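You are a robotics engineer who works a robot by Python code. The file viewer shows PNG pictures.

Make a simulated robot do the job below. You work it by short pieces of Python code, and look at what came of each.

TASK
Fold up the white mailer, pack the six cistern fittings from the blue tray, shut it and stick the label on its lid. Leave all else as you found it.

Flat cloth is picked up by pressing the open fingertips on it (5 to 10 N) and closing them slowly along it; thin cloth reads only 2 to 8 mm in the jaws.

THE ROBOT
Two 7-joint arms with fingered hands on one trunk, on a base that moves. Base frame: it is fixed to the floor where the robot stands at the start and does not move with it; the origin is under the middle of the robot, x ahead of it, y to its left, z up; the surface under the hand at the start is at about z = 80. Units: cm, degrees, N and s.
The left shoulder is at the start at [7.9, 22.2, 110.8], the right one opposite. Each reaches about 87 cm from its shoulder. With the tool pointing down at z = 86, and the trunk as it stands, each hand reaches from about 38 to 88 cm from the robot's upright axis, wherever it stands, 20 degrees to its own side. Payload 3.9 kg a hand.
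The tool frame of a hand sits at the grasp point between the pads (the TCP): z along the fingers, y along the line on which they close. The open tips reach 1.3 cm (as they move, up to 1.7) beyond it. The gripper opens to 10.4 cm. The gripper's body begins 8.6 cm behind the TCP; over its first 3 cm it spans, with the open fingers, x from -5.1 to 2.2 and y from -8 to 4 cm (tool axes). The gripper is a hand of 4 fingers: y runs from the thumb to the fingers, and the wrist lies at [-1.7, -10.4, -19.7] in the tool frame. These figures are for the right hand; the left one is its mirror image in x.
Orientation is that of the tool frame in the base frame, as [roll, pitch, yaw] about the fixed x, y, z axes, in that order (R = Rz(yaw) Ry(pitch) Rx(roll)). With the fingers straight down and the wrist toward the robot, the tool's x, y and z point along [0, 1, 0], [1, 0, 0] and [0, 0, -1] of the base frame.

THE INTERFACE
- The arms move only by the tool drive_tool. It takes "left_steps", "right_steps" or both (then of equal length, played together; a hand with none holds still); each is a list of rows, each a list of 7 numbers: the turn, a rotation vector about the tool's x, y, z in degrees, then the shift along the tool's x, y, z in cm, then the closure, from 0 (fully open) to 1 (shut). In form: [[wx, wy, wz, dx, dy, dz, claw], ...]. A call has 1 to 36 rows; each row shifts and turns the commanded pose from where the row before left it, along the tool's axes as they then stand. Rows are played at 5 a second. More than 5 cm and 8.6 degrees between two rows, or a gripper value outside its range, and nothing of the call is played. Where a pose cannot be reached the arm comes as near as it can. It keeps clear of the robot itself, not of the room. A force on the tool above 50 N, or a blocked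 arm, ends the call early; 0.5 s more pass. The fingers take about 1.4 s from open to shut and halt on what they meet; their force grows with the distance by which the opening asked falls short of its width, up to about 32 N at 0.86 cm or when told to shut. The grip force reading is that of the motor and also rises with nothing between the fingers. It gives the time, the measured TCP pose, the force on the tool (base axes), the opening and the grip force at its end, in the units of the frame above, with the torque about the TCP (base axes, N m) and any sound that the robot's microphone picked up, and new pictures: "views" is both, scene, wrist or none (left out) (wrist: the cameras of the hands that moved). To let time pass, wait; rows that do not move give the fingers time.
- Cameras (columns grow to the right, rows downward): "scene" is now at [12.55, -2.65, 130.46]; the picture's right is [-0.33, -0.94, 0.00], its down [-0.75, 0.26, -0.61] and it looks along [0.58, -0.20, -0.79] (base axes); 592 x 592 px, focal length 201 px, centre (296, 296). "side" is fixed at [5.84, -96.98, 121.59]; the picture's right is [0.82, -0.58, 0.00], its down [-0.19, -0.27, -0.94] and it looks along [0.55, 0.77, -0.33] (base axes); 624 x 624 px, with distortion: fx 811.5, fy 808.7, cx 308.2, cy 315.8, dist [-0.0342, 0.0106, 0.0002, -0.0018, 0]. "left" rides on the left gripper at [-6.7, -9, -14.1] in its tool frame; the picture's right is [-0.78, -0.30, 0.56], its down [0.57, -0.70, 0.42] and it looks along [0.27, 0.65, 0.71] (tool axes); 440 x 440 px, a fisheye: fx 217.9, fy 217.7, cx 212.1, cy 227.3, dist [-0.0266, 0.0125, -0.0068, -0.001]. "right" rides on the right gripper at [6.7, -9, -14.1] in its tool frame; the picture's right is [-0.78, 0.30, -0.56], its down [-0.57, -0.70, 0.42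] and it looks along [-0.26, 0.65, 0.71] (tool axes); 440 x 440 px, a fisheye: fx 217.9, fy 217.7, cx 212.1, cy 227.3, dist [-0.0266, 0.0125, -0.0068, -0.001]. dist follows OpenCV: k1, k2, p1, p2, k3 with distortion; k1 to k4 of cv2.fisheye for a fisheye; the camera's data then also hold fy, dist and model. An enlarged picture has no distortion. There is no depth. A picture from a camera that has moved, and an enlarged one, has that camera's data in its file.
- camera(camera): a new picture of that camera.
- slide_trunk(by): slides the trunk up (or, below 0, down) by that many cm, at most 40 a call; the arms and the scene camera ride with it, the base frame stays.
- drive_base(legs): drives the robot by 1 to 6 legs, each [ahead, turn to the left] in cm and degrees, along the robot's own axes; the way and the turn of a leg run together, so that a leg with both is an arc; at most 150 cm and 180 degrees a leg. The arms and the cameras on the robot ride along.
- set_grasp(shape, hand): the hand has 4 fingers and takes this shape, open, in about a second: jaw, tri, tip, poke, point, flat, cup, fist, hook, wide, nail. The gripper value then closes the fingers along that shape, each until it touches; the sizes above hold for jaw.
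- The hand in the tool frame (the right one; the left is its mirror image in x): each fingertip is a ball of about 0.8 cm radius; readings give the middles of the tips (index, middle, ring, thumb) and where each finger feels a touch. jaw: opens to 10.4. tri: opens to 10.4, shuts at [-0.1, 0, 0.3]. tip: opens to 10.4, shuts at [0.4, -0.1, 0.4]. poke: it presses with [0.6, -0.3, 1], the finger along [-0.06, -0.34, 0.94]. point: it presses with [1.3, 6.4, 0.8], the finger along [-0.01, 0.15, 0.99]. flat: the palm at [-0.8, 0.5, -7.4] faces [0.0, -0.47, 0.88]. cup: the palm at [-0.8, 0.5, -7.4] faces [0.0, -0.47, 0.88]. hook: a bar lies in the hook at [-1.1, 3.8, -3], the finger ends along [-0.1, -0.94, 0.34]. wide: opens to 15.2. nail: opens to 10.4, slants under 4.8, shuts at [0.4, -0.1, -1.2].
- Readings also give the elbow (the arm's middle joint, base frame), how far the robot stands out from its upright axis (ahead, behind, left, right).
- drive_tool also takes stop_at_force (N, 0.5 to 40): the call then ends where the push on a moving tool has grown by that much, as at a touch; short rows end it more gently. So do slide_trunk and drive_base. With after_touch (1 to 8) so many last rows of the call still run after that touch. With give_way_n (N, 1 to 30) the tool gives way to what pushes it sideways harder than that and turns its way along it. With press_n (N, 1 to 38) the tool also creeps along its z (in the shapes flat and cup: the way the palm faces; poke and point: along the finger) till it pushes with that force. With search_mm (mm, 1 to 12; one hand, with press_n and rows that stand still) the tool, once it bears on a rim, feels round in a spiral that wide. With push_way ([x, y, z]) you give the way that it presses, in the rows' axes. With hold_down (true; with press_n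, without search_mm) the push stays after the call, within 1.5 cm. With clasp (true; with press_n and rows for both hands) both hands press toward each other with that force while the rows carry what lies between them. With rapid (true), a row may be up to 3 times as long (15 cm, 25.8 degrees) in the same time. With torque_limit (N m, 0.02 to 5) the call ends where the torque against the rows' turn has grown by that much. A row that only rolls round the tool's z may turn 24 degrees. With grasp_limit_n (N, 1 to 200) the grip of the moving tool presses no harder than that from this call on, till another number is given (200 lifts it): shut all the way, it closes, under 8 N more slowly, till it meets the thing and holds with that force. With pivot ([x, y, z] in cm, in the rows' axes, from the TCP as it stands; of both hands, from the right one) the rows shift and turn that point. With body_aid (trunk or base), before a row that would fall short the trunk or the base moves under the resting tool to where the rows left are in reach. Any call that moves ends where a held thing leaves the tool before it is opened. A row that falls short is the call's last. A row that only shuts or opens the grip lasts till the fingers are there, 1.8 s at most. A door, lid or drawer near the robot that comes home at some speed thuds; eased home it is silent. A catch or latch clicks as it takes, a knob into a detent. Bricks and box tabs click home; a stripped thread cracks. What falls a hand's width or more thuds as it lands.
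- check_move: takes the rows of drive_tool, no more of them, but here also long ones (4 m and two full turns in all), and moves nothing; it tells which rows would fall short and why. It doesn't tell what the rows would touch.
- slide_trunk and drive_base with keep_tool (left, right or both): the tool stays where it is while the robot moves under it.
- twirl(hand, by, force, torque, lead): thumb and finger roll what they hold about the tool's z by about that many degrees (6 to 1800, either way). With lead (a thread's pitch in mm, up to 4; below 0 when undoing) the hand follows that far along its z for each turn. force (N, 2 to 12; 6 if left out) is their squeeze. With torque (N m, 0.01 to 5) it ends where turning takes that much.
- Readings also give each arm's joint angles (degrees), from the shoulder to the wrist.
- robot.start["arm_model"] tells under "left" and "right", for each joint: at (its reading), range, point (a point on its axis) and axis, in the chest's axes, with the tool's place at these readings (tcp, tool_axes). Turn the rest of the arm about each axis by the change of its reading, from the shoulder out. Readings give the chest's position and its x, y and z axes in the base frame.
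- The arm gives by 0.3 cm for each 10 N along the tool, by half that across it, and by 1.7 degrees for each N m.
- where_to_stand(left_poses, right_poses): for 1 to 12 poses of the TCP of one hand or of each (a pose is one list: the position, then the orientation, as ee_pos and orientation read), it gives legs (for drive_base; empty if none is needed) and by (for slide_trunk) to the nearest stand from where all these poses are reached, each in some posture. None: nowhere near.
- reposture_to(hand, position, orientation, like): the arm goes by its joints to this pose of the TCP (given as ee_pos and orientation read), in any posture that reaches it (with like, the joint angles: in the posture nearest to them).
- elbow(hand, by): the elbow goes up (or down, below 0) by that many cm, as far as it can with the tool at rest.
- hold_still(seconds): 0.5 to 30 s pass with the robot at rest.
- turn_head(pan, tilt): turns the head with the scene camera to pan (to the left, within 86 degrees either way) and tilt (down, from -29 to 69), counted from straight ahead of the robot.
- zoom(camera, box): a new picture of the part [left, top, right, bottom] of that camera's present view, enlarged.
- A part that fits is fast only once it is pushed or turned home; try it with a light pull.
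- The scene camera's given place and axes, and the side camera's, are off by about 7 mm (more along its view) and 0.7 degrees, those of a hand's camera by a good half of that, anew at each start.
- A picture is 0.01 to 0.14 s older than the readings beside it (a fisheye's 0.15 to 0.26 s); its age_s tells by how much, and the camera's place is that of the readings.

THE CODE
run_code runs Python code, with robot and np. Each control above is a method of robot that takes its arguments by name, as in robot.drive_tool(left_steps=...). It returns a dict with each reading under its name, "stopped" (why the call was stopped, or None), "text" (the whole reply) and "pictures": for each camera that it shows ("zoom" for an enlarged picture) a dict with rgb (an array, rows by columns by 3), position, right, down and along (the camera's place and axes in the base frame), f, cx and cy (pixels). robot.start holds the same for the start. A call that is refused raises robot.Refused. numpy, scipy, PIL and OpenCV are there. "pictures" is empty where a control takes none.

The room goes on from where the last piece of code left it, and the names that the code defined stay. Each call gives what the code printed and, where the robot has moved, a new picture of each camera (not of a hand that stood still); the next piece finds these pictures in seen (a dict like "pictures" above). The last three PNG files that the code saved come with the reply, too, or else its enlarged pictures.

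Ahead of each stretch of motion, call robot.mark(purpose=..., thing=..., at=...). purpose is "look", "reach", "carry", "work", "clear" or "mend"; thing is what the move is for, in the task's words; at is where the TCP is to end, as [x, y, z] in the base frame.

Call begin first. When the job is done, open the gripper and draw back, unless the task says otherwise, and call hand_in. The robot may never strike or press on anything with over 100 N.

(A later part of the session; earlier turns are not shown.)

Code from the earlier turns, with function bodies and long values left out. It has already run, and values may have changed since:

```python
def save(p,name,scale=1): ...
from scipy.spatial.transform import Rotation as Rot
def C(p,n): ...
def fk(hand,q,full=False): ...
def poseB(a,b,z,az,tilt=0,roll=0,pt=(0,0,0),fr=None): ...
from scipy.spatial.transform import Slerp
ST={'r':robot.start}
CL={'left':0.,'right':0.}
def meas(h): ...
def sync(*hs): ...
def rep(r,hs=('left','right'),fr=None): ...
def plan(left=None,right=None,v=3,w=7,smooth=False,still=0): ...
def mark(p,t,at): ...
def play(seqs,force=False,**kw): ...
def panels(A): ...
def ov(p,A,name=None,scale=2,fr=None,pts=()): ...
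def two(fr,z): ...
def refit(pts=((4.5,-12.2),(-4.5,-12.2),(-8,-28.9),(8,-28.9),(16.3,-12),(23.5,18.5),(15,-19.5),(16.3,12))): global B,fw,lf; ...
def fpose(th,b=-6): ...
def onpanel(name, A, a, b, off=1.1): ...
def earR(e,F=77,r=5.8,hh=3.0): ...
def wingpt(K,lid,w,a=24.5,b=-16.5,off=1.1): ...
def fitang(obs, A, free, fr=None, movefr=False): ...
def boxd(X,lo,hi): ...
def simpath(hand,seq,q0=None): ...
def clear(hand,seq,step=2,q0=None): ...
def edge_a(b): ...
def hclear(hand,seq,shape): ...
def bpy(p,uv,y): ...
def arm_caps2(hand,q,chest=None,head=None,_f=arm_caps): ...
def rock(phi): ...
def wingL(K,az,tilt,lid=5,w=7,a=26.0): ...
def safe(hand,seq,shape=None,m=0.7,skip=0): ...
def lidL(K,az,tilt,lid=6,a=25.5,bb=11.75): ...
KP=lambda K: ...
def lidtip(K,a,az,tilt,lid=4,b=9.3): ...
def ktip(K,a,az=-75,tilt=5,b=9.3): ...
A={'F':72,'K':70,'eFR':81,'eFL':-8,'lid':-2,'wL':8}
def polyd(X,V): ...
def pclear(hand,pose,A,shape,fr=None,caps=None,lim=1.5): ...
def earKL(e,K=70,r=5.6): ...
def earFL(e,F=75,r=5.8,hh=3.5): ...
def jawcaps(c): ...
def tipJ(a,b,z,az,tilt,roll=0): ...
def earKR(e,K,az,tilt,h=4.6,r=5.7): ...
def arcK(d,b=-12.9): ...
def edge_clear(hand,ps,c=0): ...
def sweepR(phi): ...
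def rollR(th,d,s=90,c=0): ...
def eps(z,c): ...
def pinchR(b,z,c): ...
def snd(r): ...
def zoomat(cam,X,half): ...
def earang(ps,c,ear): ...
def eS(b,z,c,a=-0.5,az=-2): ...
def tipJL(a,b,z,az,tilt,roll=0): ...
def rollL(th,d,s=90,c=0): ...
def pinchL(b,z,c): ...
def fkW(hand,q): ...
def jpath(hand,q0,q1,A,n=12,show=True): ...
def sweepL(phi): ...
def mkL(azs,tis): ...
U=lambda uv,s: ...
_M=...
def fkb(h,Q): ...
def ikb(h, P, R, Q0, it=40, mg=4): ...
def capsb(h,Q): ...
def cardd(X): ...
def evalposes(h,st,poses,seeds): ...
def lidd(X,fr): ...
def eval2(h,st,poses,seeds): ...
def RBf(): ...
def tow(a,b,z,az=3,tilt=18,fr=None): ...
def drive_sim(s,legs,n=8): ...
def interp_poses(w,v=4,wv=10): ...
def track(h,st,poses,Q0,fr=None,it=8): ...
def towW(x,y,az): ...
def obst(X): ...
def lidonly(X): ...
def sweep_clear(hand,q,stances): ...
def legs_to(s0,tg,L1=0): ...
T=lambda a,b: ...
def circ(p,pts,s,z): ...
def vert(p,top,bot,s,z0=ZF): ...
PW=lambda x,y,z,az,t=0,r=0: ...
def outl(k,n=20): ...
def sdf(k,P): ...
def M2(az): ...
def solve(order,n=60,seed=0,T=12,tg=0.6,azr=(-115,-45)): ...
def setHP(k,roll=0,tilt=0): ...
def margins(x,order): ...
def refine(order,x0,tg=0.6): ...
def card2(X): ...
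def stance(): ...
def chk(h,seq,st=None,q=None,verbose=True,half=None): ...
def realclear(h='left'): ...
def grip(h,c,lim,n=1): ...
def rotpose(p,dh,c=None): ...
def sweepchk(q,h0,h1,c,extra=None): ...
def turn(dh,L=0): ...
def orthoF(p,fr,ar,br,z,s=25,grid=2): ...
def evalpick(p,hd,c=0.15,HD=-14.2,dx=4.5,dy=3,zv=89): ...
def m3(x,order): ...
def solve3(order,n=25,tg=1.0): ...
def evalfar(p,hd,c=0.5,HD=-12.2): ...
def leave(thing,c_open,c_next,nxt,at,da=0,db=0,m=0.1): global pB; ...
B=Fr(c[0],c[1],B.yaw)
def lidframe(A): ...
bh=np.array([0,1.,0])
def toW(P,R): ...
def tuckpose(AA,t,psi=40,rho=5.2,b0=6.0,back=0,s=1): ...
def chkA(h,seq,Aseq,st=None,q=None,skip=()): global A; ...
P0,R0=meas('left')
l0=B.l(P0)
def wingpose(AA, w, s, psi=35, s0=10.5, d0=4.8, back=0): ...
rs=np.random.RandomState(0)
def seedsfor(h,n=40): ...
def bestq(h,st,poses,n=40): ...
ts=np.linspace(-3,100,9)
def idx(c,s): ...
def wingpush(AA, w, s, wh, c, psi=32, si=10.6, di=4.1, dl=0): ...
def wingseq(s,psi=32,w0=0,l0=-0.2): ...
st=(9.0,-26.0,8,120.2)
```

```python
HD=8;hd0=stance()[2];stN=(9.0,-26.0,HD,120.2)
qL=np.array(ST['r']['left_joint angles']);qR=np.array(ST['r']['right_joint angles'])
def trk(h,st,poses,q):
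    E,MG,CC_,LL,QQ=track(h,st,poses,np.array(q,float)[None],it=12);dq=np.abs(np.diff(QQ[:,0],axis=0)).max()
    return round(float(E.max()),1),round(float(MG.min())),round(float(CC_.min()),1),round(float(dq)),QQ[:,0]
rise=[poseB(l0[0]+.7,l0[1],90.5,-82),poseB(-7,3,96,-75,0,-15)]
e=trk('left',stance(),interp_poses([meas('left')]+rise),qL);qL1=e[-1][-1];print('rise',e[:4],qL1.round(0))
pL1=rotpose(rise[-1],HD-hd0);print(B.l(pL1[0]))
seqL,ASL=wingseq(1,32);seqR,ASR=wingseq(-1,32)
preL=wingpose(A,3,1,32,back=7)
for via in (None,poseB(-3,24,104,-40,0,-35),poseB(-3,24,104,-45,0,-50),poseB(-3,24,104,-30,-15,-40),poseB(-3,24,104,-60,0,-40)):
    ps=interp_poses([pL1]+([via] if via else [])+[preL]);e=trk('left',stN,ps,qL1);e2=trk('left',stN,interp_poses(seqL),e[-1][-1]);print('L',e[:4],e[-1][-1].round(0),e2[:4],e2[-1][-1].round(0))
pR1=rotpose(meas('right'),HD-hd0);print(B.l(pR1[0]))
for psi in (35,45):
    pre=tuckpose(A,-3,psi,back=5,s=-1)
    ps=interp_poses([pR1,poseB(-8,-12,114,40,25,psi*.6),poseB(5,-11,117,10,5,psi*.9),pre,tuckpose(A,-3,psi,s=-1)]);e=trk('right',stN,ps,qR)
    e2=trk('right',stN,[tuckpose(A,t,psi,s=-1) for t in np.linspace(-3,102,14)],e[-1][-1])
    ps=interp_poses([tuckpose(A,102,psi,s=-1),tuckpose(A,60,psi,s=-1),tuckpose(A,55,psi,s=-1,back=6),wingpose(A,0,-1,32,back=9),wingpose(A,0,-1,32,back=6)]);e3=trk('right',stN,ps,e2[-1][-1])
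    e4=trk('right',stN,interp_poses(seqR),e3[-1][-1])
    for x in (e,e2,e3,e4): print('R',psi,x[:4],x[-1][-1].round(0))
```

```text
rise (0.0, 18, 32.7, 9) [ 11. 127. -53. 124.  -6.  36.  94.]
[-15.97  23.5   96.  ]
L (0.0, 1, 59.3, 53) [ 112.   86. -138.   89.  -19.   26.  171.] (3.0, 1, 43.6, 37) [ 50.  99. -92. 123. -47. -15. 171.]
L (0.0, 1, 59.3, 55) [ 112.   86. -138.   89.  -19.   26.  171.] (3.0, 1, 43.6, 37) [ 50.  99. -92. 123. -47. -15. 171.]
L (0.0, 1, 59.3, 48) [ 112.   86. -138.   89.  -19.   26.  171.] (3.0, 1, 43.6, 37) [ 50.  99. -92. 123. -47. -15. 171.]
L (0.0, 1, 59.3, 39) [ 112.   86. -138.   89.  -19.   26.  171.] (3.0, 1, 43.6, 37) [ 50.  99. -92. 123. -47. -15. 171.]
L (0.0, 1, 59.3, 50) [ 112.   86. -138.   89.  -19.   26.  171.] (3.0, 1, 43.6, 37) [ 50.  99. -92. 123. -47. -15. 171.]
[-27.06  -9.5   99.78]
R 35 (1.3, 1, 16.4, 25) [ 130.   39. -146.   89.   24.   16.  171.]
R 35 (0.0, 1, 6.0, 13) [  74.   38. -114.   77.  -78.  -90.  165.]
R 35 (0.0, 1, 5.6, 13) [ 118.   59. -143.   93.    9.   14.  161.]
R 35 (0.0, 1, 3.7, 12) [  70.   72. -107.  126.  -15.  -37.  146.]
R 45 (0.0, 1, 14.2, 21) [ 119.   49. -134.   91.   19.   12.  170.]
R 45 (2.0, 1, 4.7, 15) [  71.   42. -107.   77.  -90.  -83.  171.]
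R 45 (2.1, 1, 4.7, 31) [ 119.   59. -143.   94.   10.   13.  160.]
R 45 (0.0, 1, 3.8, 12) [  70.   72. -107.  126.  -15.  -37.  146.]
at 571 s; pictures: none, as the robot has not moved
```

```python
def fkS(h,q,st):
    Rc=Rot.from_euler('z',st[2],degrees=True).as_matrix();p,R=fk(h,q);return Rc@p+[st[0],st[1],st[3]],Rc@R
def jchk(h,q0,q1,st,c=0.5,n=16):
    best={};path=[]
    for t in np.linspace(0,1,n+1):
        q=q0+(q1-q0)*t;p=fkS(h,q,st);path.append(B.l(p[0]));_,b,_,_=chk(h,[p+(c,)],st,q,verbose=False)
        for k,v in b.items():
            if v[0]<best.get(k,(99,))[0]: best[k]=(v[0],v[1][0],round(float(t),2))
    path=np.array(path);print(h,'joint path',{k:v for k,v in best.items() if v[0]<7},'mid',path[[4,8,12]].round(0).tolist())
def cands(h,st,poses,qref,n=120,mmin=10):
    rg=_M[h]['rg'];Q0=np.clip(seedsfor(h,n),rg[:,0]+5,rg[:,1]-5)
    E,MG,CC_,LL,QQ=track(h,st,poses,Q0,it=12);dq=np.abs(np.diff(QQ,axis=0)).max((0,2));out=[]
    for i in np.where((E.max(0)<0.2)&(MG.min(0)>mmin)&(CC_.min(0)>5))[0]:
        out.append((round(float(np.abs(QQ[0,i]-qref).max())),round(float(MG[:,i].min())),round(float(CC_[:,i].min()),1),round(float(dq[i])),QQ[0,i].round(0),QQ[-1,i].round(0)))
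    out.sort(key=lambda x:x[0]);return out
cl_=cands('left',stN,interp_poses([preL]+seqL[1:]),qL1)
for c in cl_[:8]: print(c)
psi=42;preR=tuckpose(A,-3,psi,back=5,s=-1)
allR=interp_poses([preR]+[tuckpose(A,t,psi,s=-1) for t in np.linspace(-3,102,8)]+[tuckpose(A,60,psi,s=-1),tuckpose(A,55,psi,s=-1,back=6),wingpose(A,0,-1,32,back=9)]+seqR)
cr_=cands('right',stN,allR,qR,mmin=8)
for c in cr_[:8]: print(c)
```

```text
(92, 11, 43.0, 15, array([ 34.,  76., -25., 103.,  85., -56.,  46.]), array([-13.,  74., -21., 132.,  19., -27.,  83.]))
(93, 11, 43.2, 16, array([ 36.,  78., -29., 103.,  87., -54.,  47.]), array([-12.,  77., -24., 132.,  15., -25.,  89.]))
(94, 11, 43.4, 16, array([ 38.,  80., -31., 103.,  88., -52.,  47.]), array([-11.,  79., -26., 131.,  12., -23.,  94.]))
(95, 11, 43.4, 16, array([ 38.,  81., -33., 104.,  89., -51.,  47.]), array([-10.,  80., -26., 131.,  10., -23.,  96.]))
(95, 10, 42.8, 15, array([ 32.,  73., -22., 103.,  83., -58.,  46.]), array([-14.,  70., -19., 133.,  22., -29.,  77.]))
(96, 11, 43.5, 17, array([ 39.,  81., -34., 104.,  89., -51.,  47.]), array([-10.,  81., -27., 131.,   9., -22.,  98.]))
(97, 11, 43.6, 17, array([ 41.,  82., -36., 104.,  90., -49.,  47.]), array([ -8.,  82., -29., 130.,   6., -21., 101.]))
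(97, 10, 42.6, 14, array([ 30.,  70., -18., 103.,  80., -61.,  46.]), array([-15.,  66., -17., 133.,  26., -32.,  71.]))
(103, 13, 8.8, 20, array([ 60.,  40., -35.,  95.,  67., -69.,  69.]), array([ 36.,  67., -71., 128.,  -2., -41., 114.]))
(104, 13, 8.8, 20, array([ 61.,  41., -36.,  96.,  68., -68.,  69.]), array([ 37.,  68., -72., 128.,  -2., -41., 115.]))
(104, 11, 8.8, 19, array([ 59.,  37., -32.,  95.,  65., -71.,  67.]), array([ 31.,  65., -66., 129.,  -0., -42., 108.]))
(104, 13, 8.8, 20, array([ 61.,  41., -36.,  96.,  68., -68.,  69.]), array([ 37.,  68., -72., 128.,  -2., -41., 115.]))
(104, 13, 8.8, 20, array([ 61.,  40., -35.,  95.,  68., -69.,  69.]), array([ 36.,  67., -71., 128.,  -2., -41., 114.]))
(104, 14, 8.8, 20, array([ 61.,  41., -36.,  96.,  68., -68.,  69.]), array([ 37.,  68., -72., 128.,  -2., -41., 115.]))
(104, 11, 8.8, 19, array([ 59.,  38., -32.,  95.,  65., -71.,  68.]), array([ 32.,  65., -67., 129.,  -0., -42., 109.]))
(105, 10, 8.8, 18, array([ 58.,  36., -31.,  95.,  64., -73.,  67.]), array([ 29.,  64., -64., 129.,   1., -42., 106.]))
at 571 s; pictures: none, as the robot has not moved
```

```python
qLp=cl_[2][4];qRp=cr_[0][4]
jchk('left',qL1,qLp,stN);jchk('right',qR,qRp,stN,c=0)
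sweepchk(qL1,hd0,HD,0.4)
s=plan(left=[p+(0.45,) for p in rise],smooth=True,v=3);chk('left',s['left'])
# flat right hand fingertips during the turn
for hd in np.linspace(hd0,HD,4):
    p=fkS('right',qR,(9,-26,hd,120.2));print(round(hd),B.l(p[0]+p[1]@[-1,10.6,-1.9]).round(1))
```

```text
left joint path {'wL': (3.9, 'hand', 1.0)} mid [[-0.0, 24.0, 102.0], [9.0, 28.0, 107.0], [12.0, 28.0, 106.0]]
right joint path {'lid': (4.6, 'hand', 0.81), 'tuck': (2.3, 'hand', 0.88), 'wR': (4.1, 'hand', 0.69)} mid [[-7.0, -13.0, 105.0], [8.0, -18.0, 108.0], [14.0, -17.0, 110.0]]
sweep {}
left err 0.0 mg 18 q [ 11. 127. -53. 124.  -6.  36.  94.] {'F': (0.5, ('hand', 0, 0))}
-18 [-27.6 -17.  108.8]
-10 [-26.3 -12.7 108.8]
-1 [-25.6  -8.2 108.8]
8 [-25.6  -3.6 108.8]
at 571 s; pictures: none, as the robot has not moved
```

```python
preR=tuckpose(A,-3,psi,back=8,s=-1)
q_,b,E,_=chk('right',[preR+(0,)],stN,qRp);qRp=q_;jchk('right',qR,qRp,stN,c=0)
mark('clear','white mailer (front wall)',rise[-1][0])
r=play(s);snd(r)
mark('reach','white mailer (tuck and wings of the lid)',preR[0])
r=robot.set_grasp(shape='jaw',hand='right');rep(r,('right',));CL['right']=0.0
r=turn(HD-stance()[2]);rep(r,('right',))
qL1=np.array(r['left_joint angles']);qR=np.array(r['right_joint angles'])
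preL=wingpose(A,3,1,32,back=8);qLp=chk('left',[preL+(0.45,)],None,qLp)[0];qRp=chk('right',[preR+(0,)],None,qRp)[0]
jchk('left',qL1,qLp,stance(),c=0.45);jchk('right',qR,qRp,stance(),c=0)
zC=zoomat('scene',B.w([5,0,97]),95);ov(zC,A,'zc.png',1.5);
```

```text
right err 0.0 mg 44 q [ 62.  42. -33.  94.  70. -71.  66.] {}
right joint path {'lid': (6.8, 'hand', 0.75), 'tuck': (3.8, 'hand', 0.88), 'wR': (5.3, 'hand', 0.56)} mid [[-6.0, -14.0, 105.0], [9.0, -19.0, 109.0], [15.0, -18.0, 112.0]]
t 572.6 stopped: None
  left B [-7.05  3.08 96.19] ori [-179.8, 15.1, 26.0] F(B) [ 0.63  0.08 -1.1 ] w 5.86 gf 3.7 q [ 11 128 -53 124  -5  37  93]
  * left joints allow a turn about the tool's z of [310.0, -40.0]
    left off by [-0.05  0.08  0.19] 0.2 deg
t 573.5 stopped: None
  right B [-31.66 -21.57  99.77] ori [133.0, 0.0, 158.1] F(B) [-0.69  0.13 -1.2 ] w 9.8 gf 0.0 q [-10  72 -34 137 -36  33  75]
t 575.5 stopped: None
  left B [-16.15  23.36  96.09] ori [-179.7, 15.1, 52.2] F(B) [-0.57  0.21  0.2 ] w 5.77 gf 0.0 q [ 11 127 -52 124  -5  37  93]
base [9.24, -25.91, 7.6] chest [9.05, -26.07, 120.12]
t 575.5 stopped: None
  right B [-27.19  -9.54  99.8 ] ori [133.0, 0.0, -175.4] F(B) [ 0.02  0.1  -0.2 ] w 10.39 gf 0.1 q [-10  72 -35 137 -36  33  75]
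left err 0.0 mg 41 q [ 37.  81. -30. 103.  90. -53.  46.] {}
right err 0.0 mg 44 q [ 62.  41. -33.  94.  70. -71.  66.] {}
left joint path {'wL': (4.3, 'hand', 1.0)} mid [[0.0, 24.0, 102.0], [9.0, 28.0, 107.0], [12.0, 28.0, 106.0]]
right joint path {'lid': (6.9, 'hand', 0.75), 'tuck': (3.8, 'hand', 0.88), 'wR': (5.3, 'hand', 0.62)} mid [[-6.0, -14.0, 105.0], [9.0, -19.0, 109.0], [15.0, -19.0, 112.0]]
at 575 s; pictures: scene, right, left, side, zc.png
```

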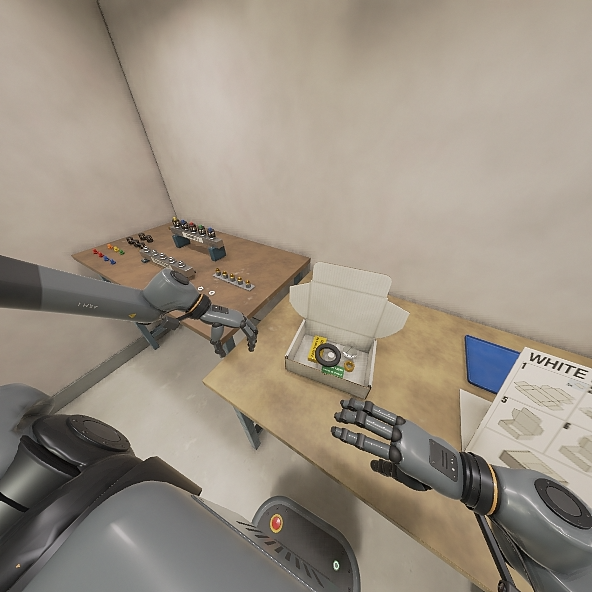

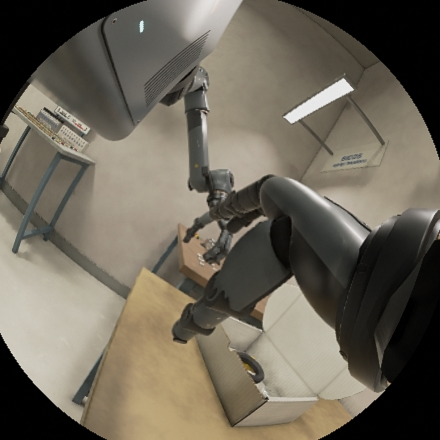

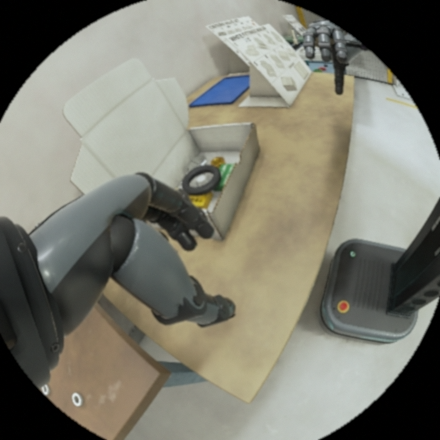

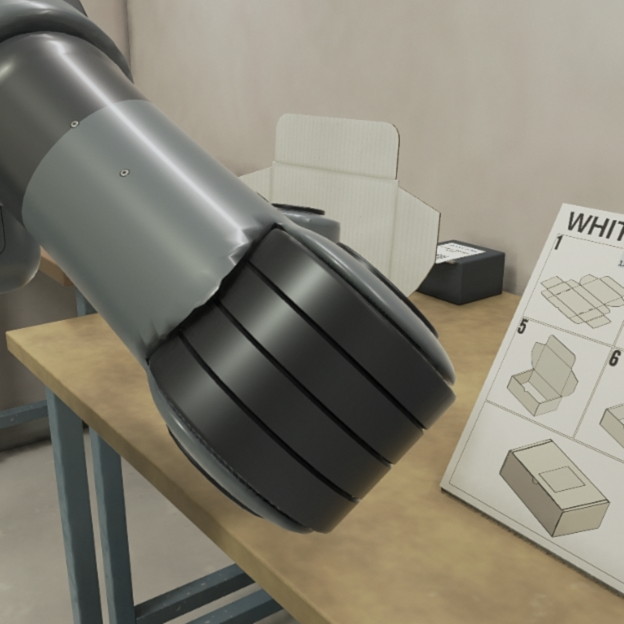

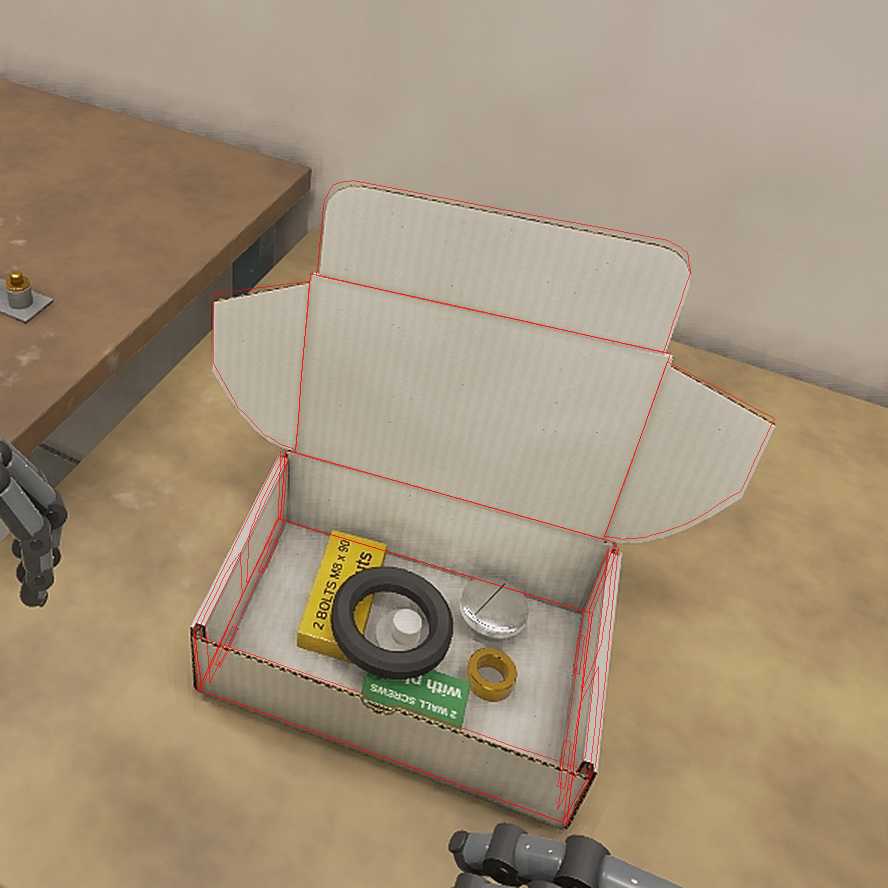

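```python
def rpy(R): return [float(x) for x in Rot.from_matrix(R).as_euler('xyz',degrees=True)]
def repo(h,pose,q):
    r=robot.reposture_to(hand=h,position=[float(x) for x in pose[0]],orientation=rpy(pose[1]),like=[float(x) for x in q]);rep(r,(h,));snd(r);sync(h)
    print('   off',(meas(h)[0]-pose[0]).round(2),np.degrees(Rot.from_matrix(meas(h)[1].T@pose[1]).magnitude()).round(1));return r
r=repo('right',preR,qRp)
r=repo('left',preL,qLp)
zC=zoomat('scene',B.w([5,0,100]),105);ov(zC,A,'zc.png',1.5)
pR=C(robot.camera(camera='right')['pictures']['right'],'right');ov(pR,A,'ovr.png',2);
```

```text
t 578.3 stopped: None
  right B [ 11.87 -11.32 115.49] ori [-169.5, -41.6, 93.9] F(B) [ 0.36 -0.27  1.2 ] w 10.39 gf 0.0 q [ 66  47 -40  94  76 -65  68]
   off [-0.01  0.03 -0.02] 0.1
t 580.8 stopped: None
  left B [ 10.04  20.79 105.21] ori [-174.5, 31.6, 106.9] F(B) [-0.48  0.7   0.6 ] w 5.77 gf 0.0 q [ 36  80 -28 103  89 -54  46]
   off [ 0.07  0.03 -0.08] 0.1
at 581 s; pictures: scene, right, left, side, zc.png, ovr.png
```

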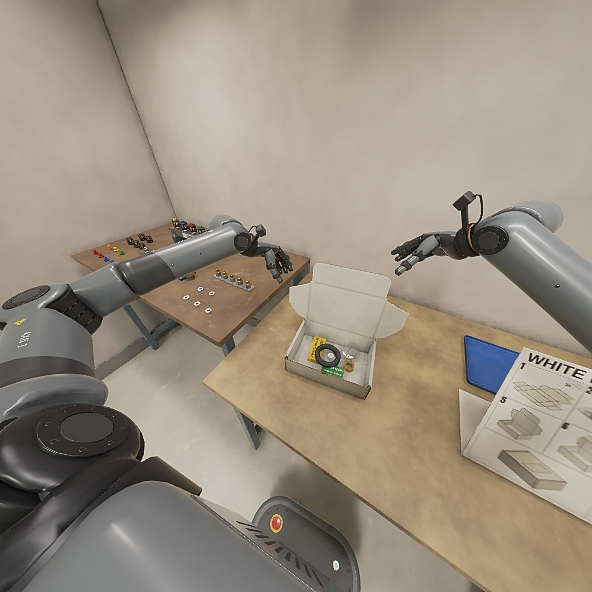

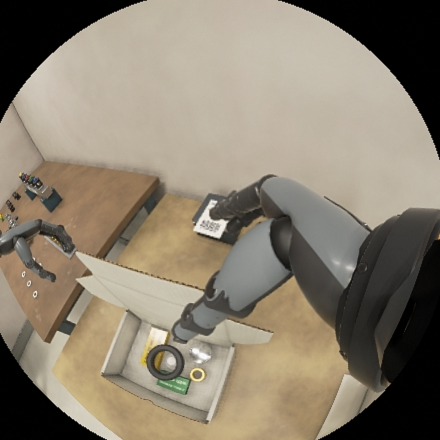

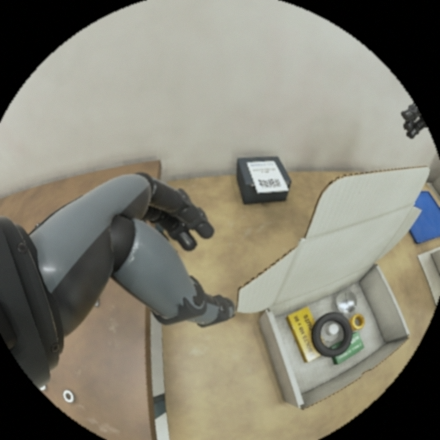

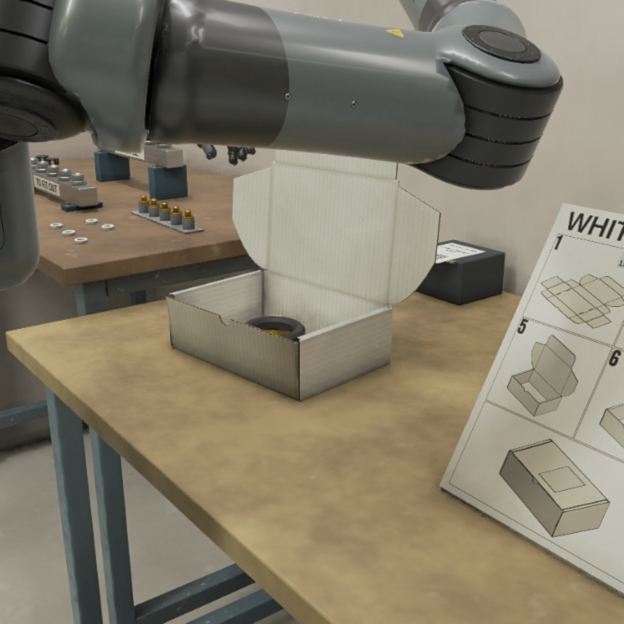

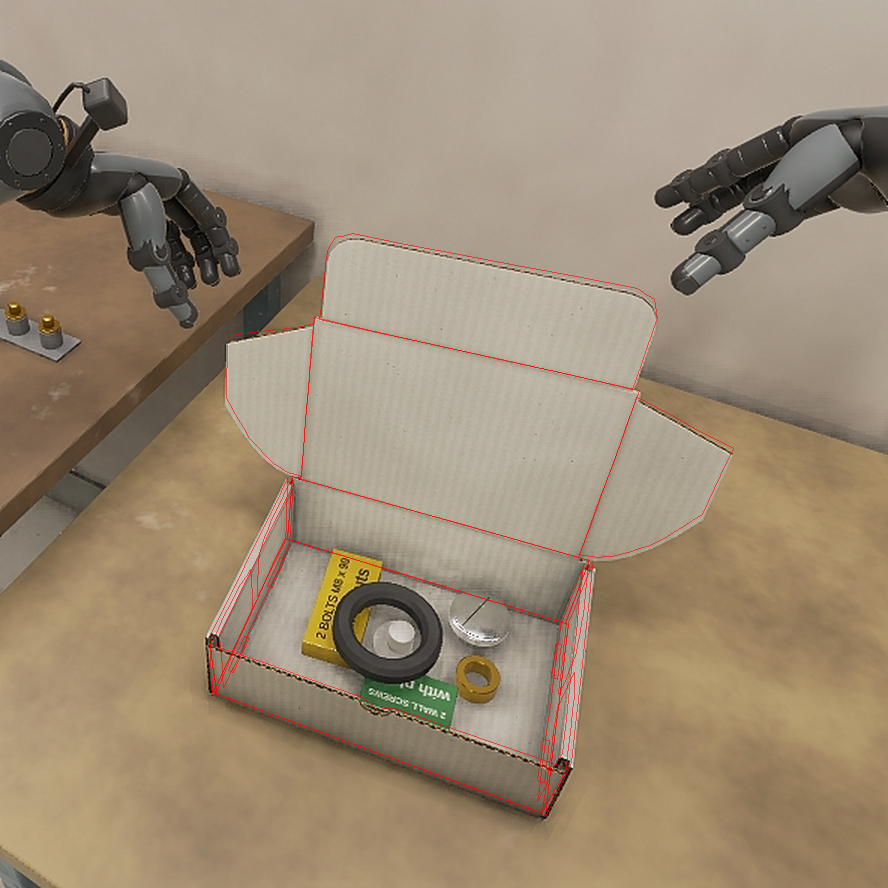

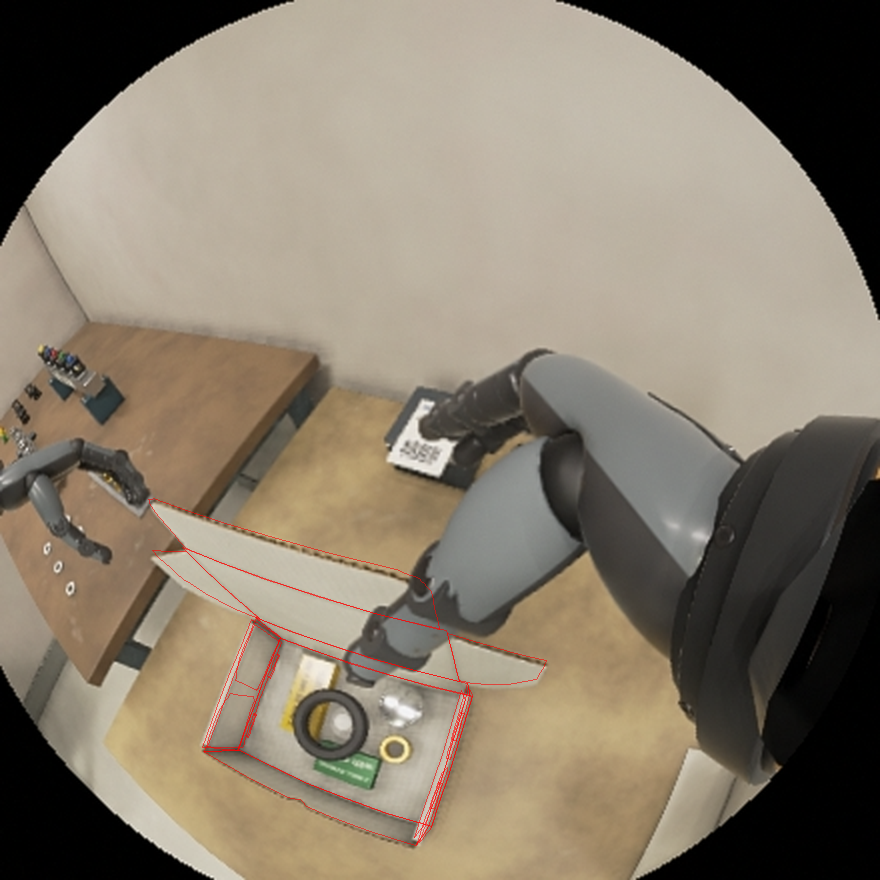

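```python
zLab=zoomat('left',(100,-2.5,87),40);save(zLab,'lab.png',1.8)
zLabR=zoomat('right',(100,-2.5,87),40)
A['tuck']=-2
tp=lambda t,back=0:tuckpose(A,t,psi,rho=5.0,back=back,s=-1)
s=plan(right=[tp(-2,3.5)+(0.55,),tp(-2)+(0.8,)],v=2.2,smooth=True);chk('right',s['right'])
r=play(s)
r=grip('right',1.0,8,2)
```

```text
right err 0.0 mg 47 q [ 63.  42. -47.  97.  65. -58.  75.] {'lid': (2.3, ('hand', 4, 9)), 'tuck': (0.8, ('hand', 4, 0))}
t 582.3 stopped: None
  right B [ 11.2   -6.09 109.48] ori [-171.2, -41.8, 94.9] F(B) [-0.08  0.12 -0.9 ] w 2.53 gf 0.0 q [ 62  42 -46  97  65 -59  75]
  * right joints allow a turn about the tool's z of [100.0, -100.0]
    right off by [ 0.24 -0.09  0.04] 0.3 deg
t 584.0 stopped: None
  right B [ 11.2   -6.14 109.49] ori [-171.3, -41.8, 95.0] F(B) [-0.3   0.57  0.3 ] w 0.0 gf 8.1 q [ 62  42 -46  97  65 -59  75]
  * left_mean force [0.11, 0.15, 0.04]
  * right_mean force [0.17, 0.12, 0.15]
  * right_touch [[0.73, -0.07, 0.34], [-1.11, -0.14, 0.39], [-3.01, -0.14, 0.12], [-0.01, -0.43, 0.32]]
  * right joints allow a turn about the tool's z of [100.0, -100.0]
   tips [[0.68, 0.4, 0.44], [-1.11, 0.55, 0.44], [-3.04, 0.49, 0.06], [0.03, -1.11, 0.31]]
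at 584 s; pictures: scene, right, side, lab.png
```

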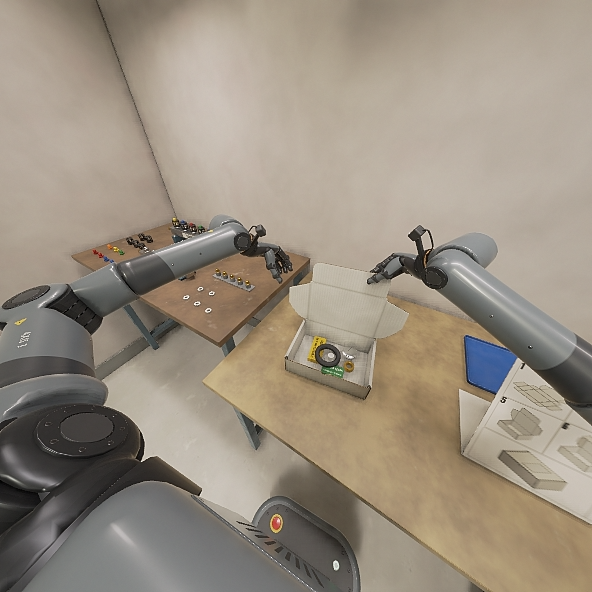

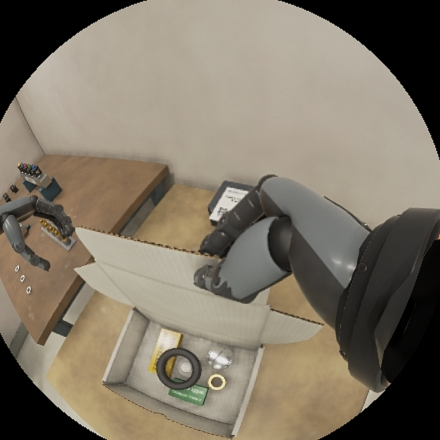

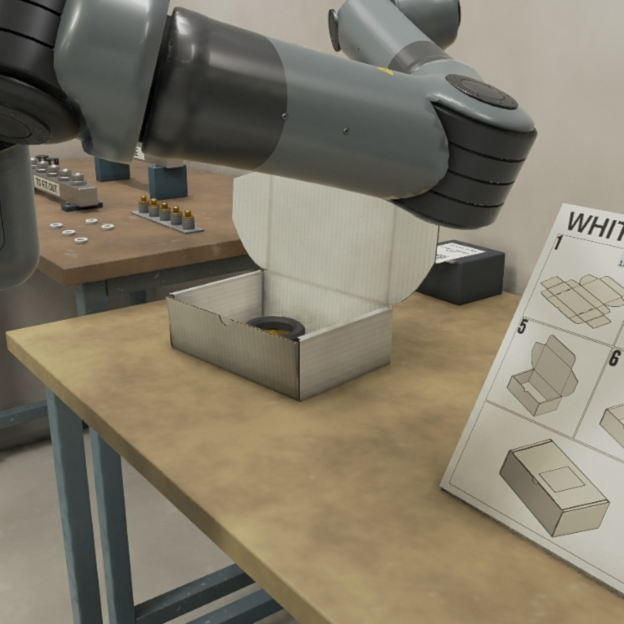

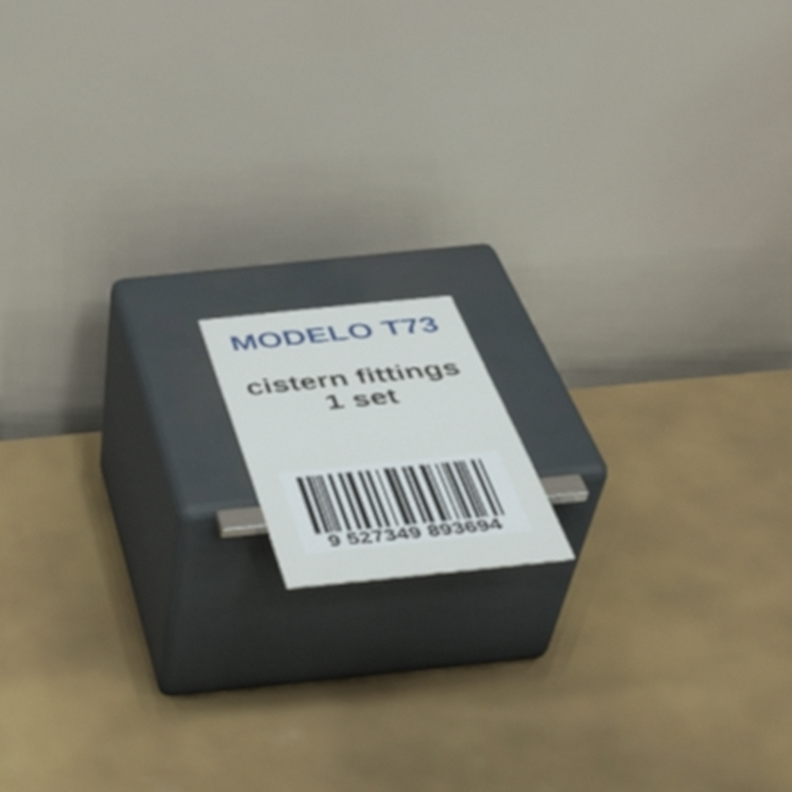

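```python
ts=np.linspace(-2,104,19)[1:]
seq={'right':[tp(t)+(1.0,) for t in ts]}
chkA('right',seq['right'],[{**A,'tuck':t} for t in ts],skip=('tuck',))
mark('work','white mailer (fold the tuck)',seq['right'][-1][0])
r=play(seq,grasp_limit_n=14);snd(r);print(r.get('right_touch'),r['right_force'],r['right_torque'])
A['tuck']=100
zC=zoomat('scene',B.w([5,0,98]),95);ov(zC,A,'zc.png',1.5)
zL=zoomat('left',B.w([6,3,99]),130);ov(zL,A,'zl.png',2);
```

```text
right err 0.0 mg 14 q [ 12.  -9. -13.  74. -34.  55.  33.] {'F': (-2.0, 'arm', 20, {'lid': 0, 'tuck': 104, 'wL': 6}), 'lid': (1.8, 'hand', 9, {'lid': 0, 'tuck': 4, 'wL': 6}), 'sR': (-2.5, 'arm', 20, {'lid': 0, 'tuck': 104, 'wL': 6}), 'inR': (-1.9, 'arm', 20, {'lid': 0, 'tuck': 104, 'wL': 6})}
t 588.1 stopped: None
  right B [  5.28  -5.94 104.14] ori [82.9, 6.8, 142.3] F(B) [-1.1   0.11  7.1 ] w 0.0 gf 14.0 q [ 13   1 -23  78 -18  50  24]
  * right_touch [[0.68, 0.12, 0.4], [-1.11, -0.08, 0.39], [-2.93, -0.23, -0.07], [-0.19, -0.35, 0.31]]
  * right joints allow a turn about the tool's z of [20.0, -200.0]
  * the right forearm leant on something, up to 9 N 
    right off by [-0.16  0.06  0.48] 0.7 deg
[[0.68, 0.12, 0.4], [-1.11, -0.08, 0.39], [-2.93, -0.23, -0.07], [-0.19, -0.35, 0.31]] [-1.1, -0.1, 7.1] [-0.08, -0.15, -0.05]
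at 588 s; pictures: scene, right, side, zc.png, zl.png
```

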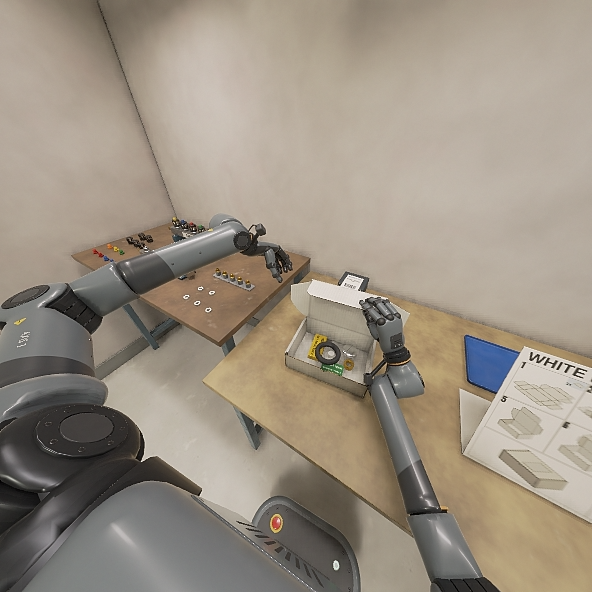

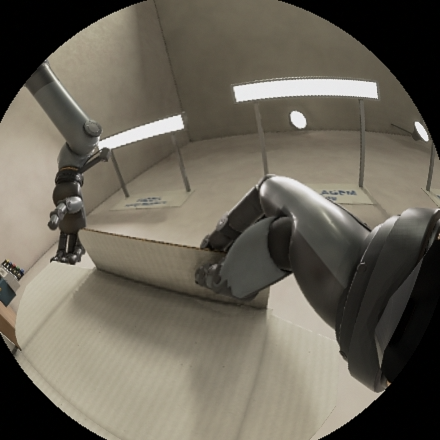

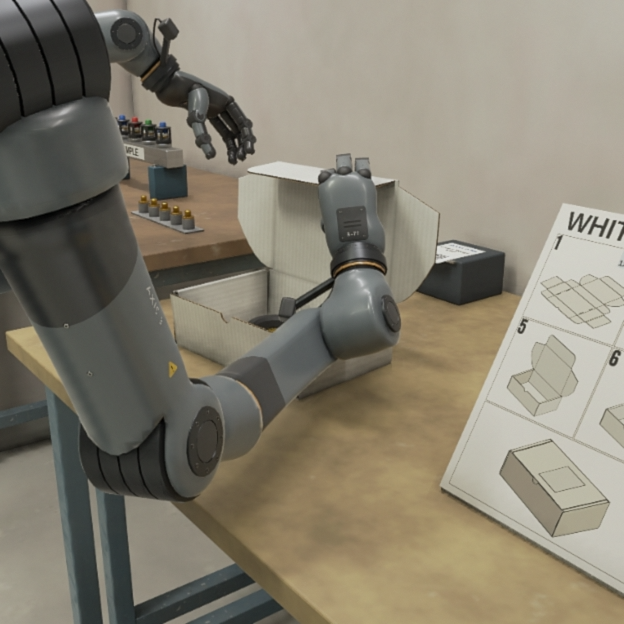

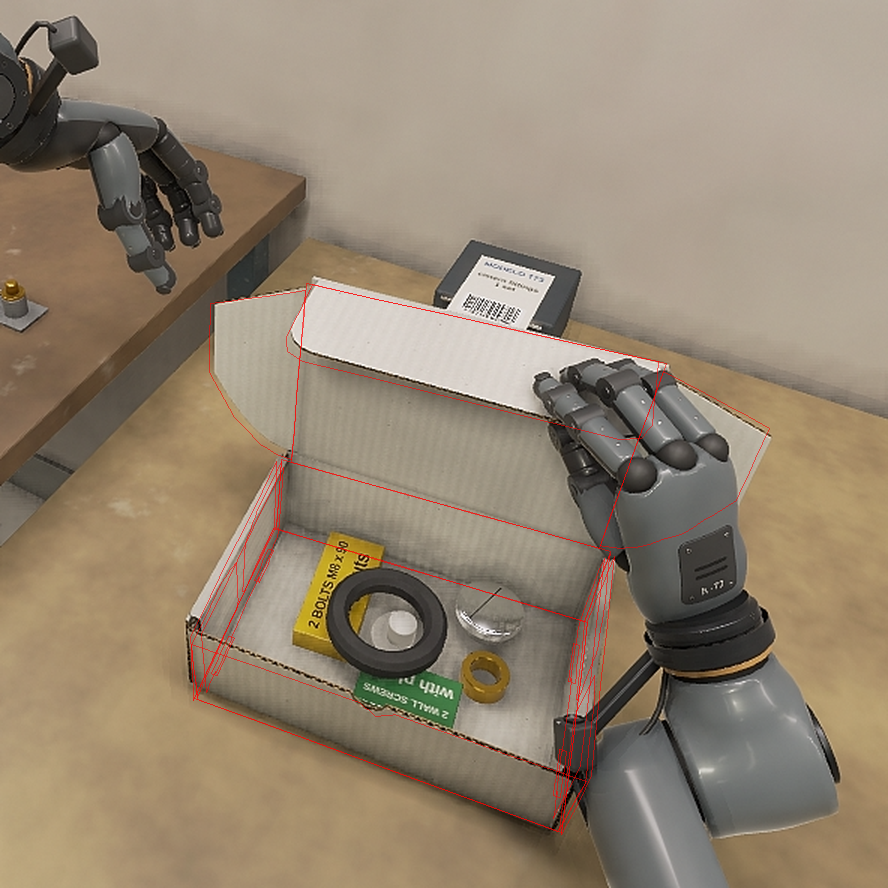

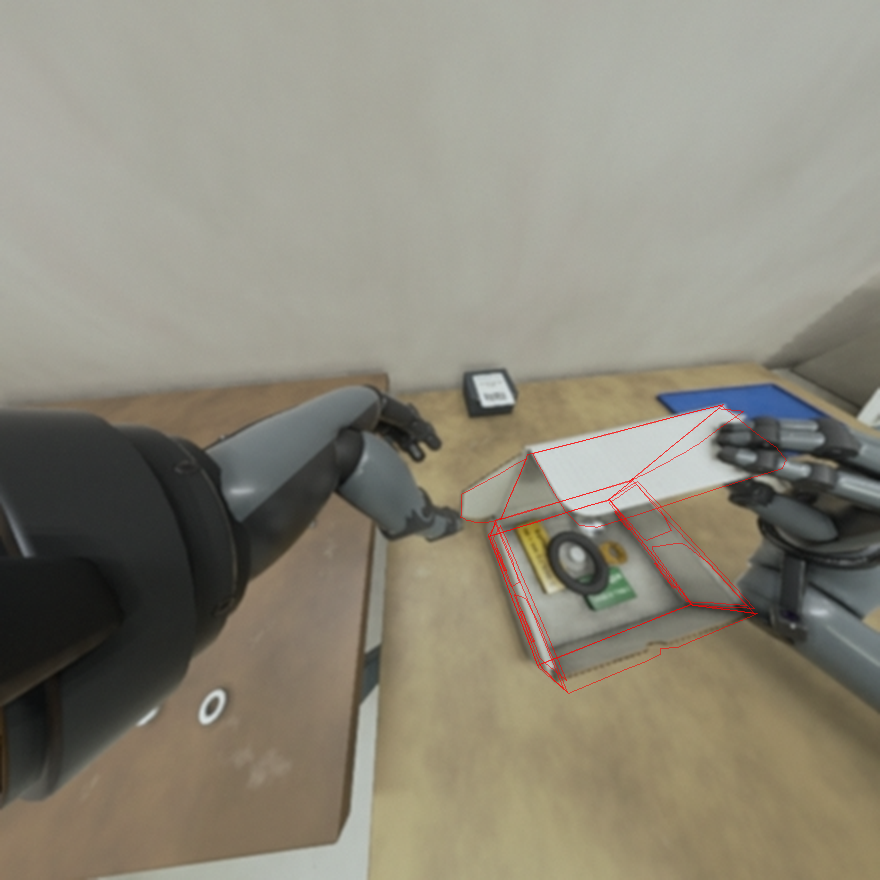

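```python
def gate(h,seq,Aseq=None,skip=(),m=0.3,start=0):
    global A
    A_=A;best={};q=None;E=0
    for i,p in enumerate(seq):
        if Aseq: A=Aseq[i]
        q,b,e,mg=chk(h,[p],None,q,verbose=False);E=max(E,e)
        if i<start: continue
        for k,v in b.items():
            if k not in skip and v[0]<best.get(k,(99,))[0]: best[k]=(v[0],v[1][0],v[1][-1],i)
    A=A_;print(h,'gate err',round(float(E),1),'q',q.round(0),{k:v for k,v in best.items() if v[0]<(7 if k=='card' else 2.5)})
    assert E<0.5 and all(v[0]>=(3 if k=='card' else m) for k,v in best.items()),'clearance'
A['tuck']=55
back=[tp(t)+(1.0,) for t in np.linspace(104,62,7)[1:]]
gate('right',back,skip=('tuck',),start=2)
mark('clear','white mailer (tuck)',tp(58,6)[0])
r=play({'right':back});snd(r)
r=grip('right',0.55,8,1)
preRw=wingpose(A,0,-1,32,back=8)
s=plan(right=[tp(58,6)+(0.55,),(0.5*(tp(58,8)[0]+preRw[0])+B.R@[0,-3,1.5],Slerp([0,1],Rot.from_matrix([tp(58)[1],preRw[1]]))(0.5).as_matrix(),0.5),preRw+(0.45,)],v=3,w=8,smooth=True)
gate('right',s['right'],start=2)
mark('reach','white mailer (wings of the lid)',wingpose(A,0,-1,32)[0])
r=play(s);snd(r)
zC=zoomat('scene',B.w([5,0,98]),95);ov(zC,A,'zc.png',1.5)
zS=zoomat('side',B.w([3,-3,94]),170);ov(zS,A,'zs.png',1.5);
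```

```text
right gate err 0.0 q [ 15.  17. -33. 107. -16. -10.  60.] {'lid': (1.8, 'hand', 9, 2)}
t 589.8 stopped: None
  right B [  6.3   -6.   107.35] ori [115.2, -21.0, 138.3] F(B) [-0.12  0.43  3.7 ] w 0.0 gf 13.5 q [ 14  16 -32 108 -10 -10  53]
  * right_touch [[0.67, -0.06, 0.41], [-1.08, -0.09, 0.36], [-3.04, -0.16, -0.04], [-0.01, -0.47, 0.18]]
  * right joints allow a turn about the tool's z of [30.0, -300.0]
    right off by [0.14 0.   0.18] 0.4 deg
t 591.4 stopped: None
  right B [  6.22  -6.01 107.09] ori [115.1, -21.0, 138.2] F(B) [ 0.53 -0.41 -0.7 ] w 4.69 gf 0.0 q [ 14  16 -32 108 -10 -10  52]
  * left_mean force [-0.09, 0.01, 0.17]
  * right_mean force [-0.02, 0.08, 1.22]
  * right joints allow a turn about the tool's z of [30.0, -300.0]
   tips [[1.05, 3.19, 0.41], [-1.09, 3.2, 0.38], [-3.16, 3.12, 0.1], [-0.04, -3.41, 0.31]]
right gate err 0.0 q [ 53.  56. -41. 101.  72. -60.  57.] {}
t 594.4 stopped: None
  right B [ 10.57 -20.79 105.3 ] ori [-174.7, -31.7, 98.2] F(B) [ 0.98 -0.19 -0.8 ] w 5.61 gf 0.0 q [ 52  55 -39 101  70 -62  57]
  * right joints allow a turn about the tool's z of [120.0, -100.0]
    right off by [0.13 0.   0.05] 0.3 deg
at 594 s; pictures: scene, right, side, zc.png, zs.png
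```

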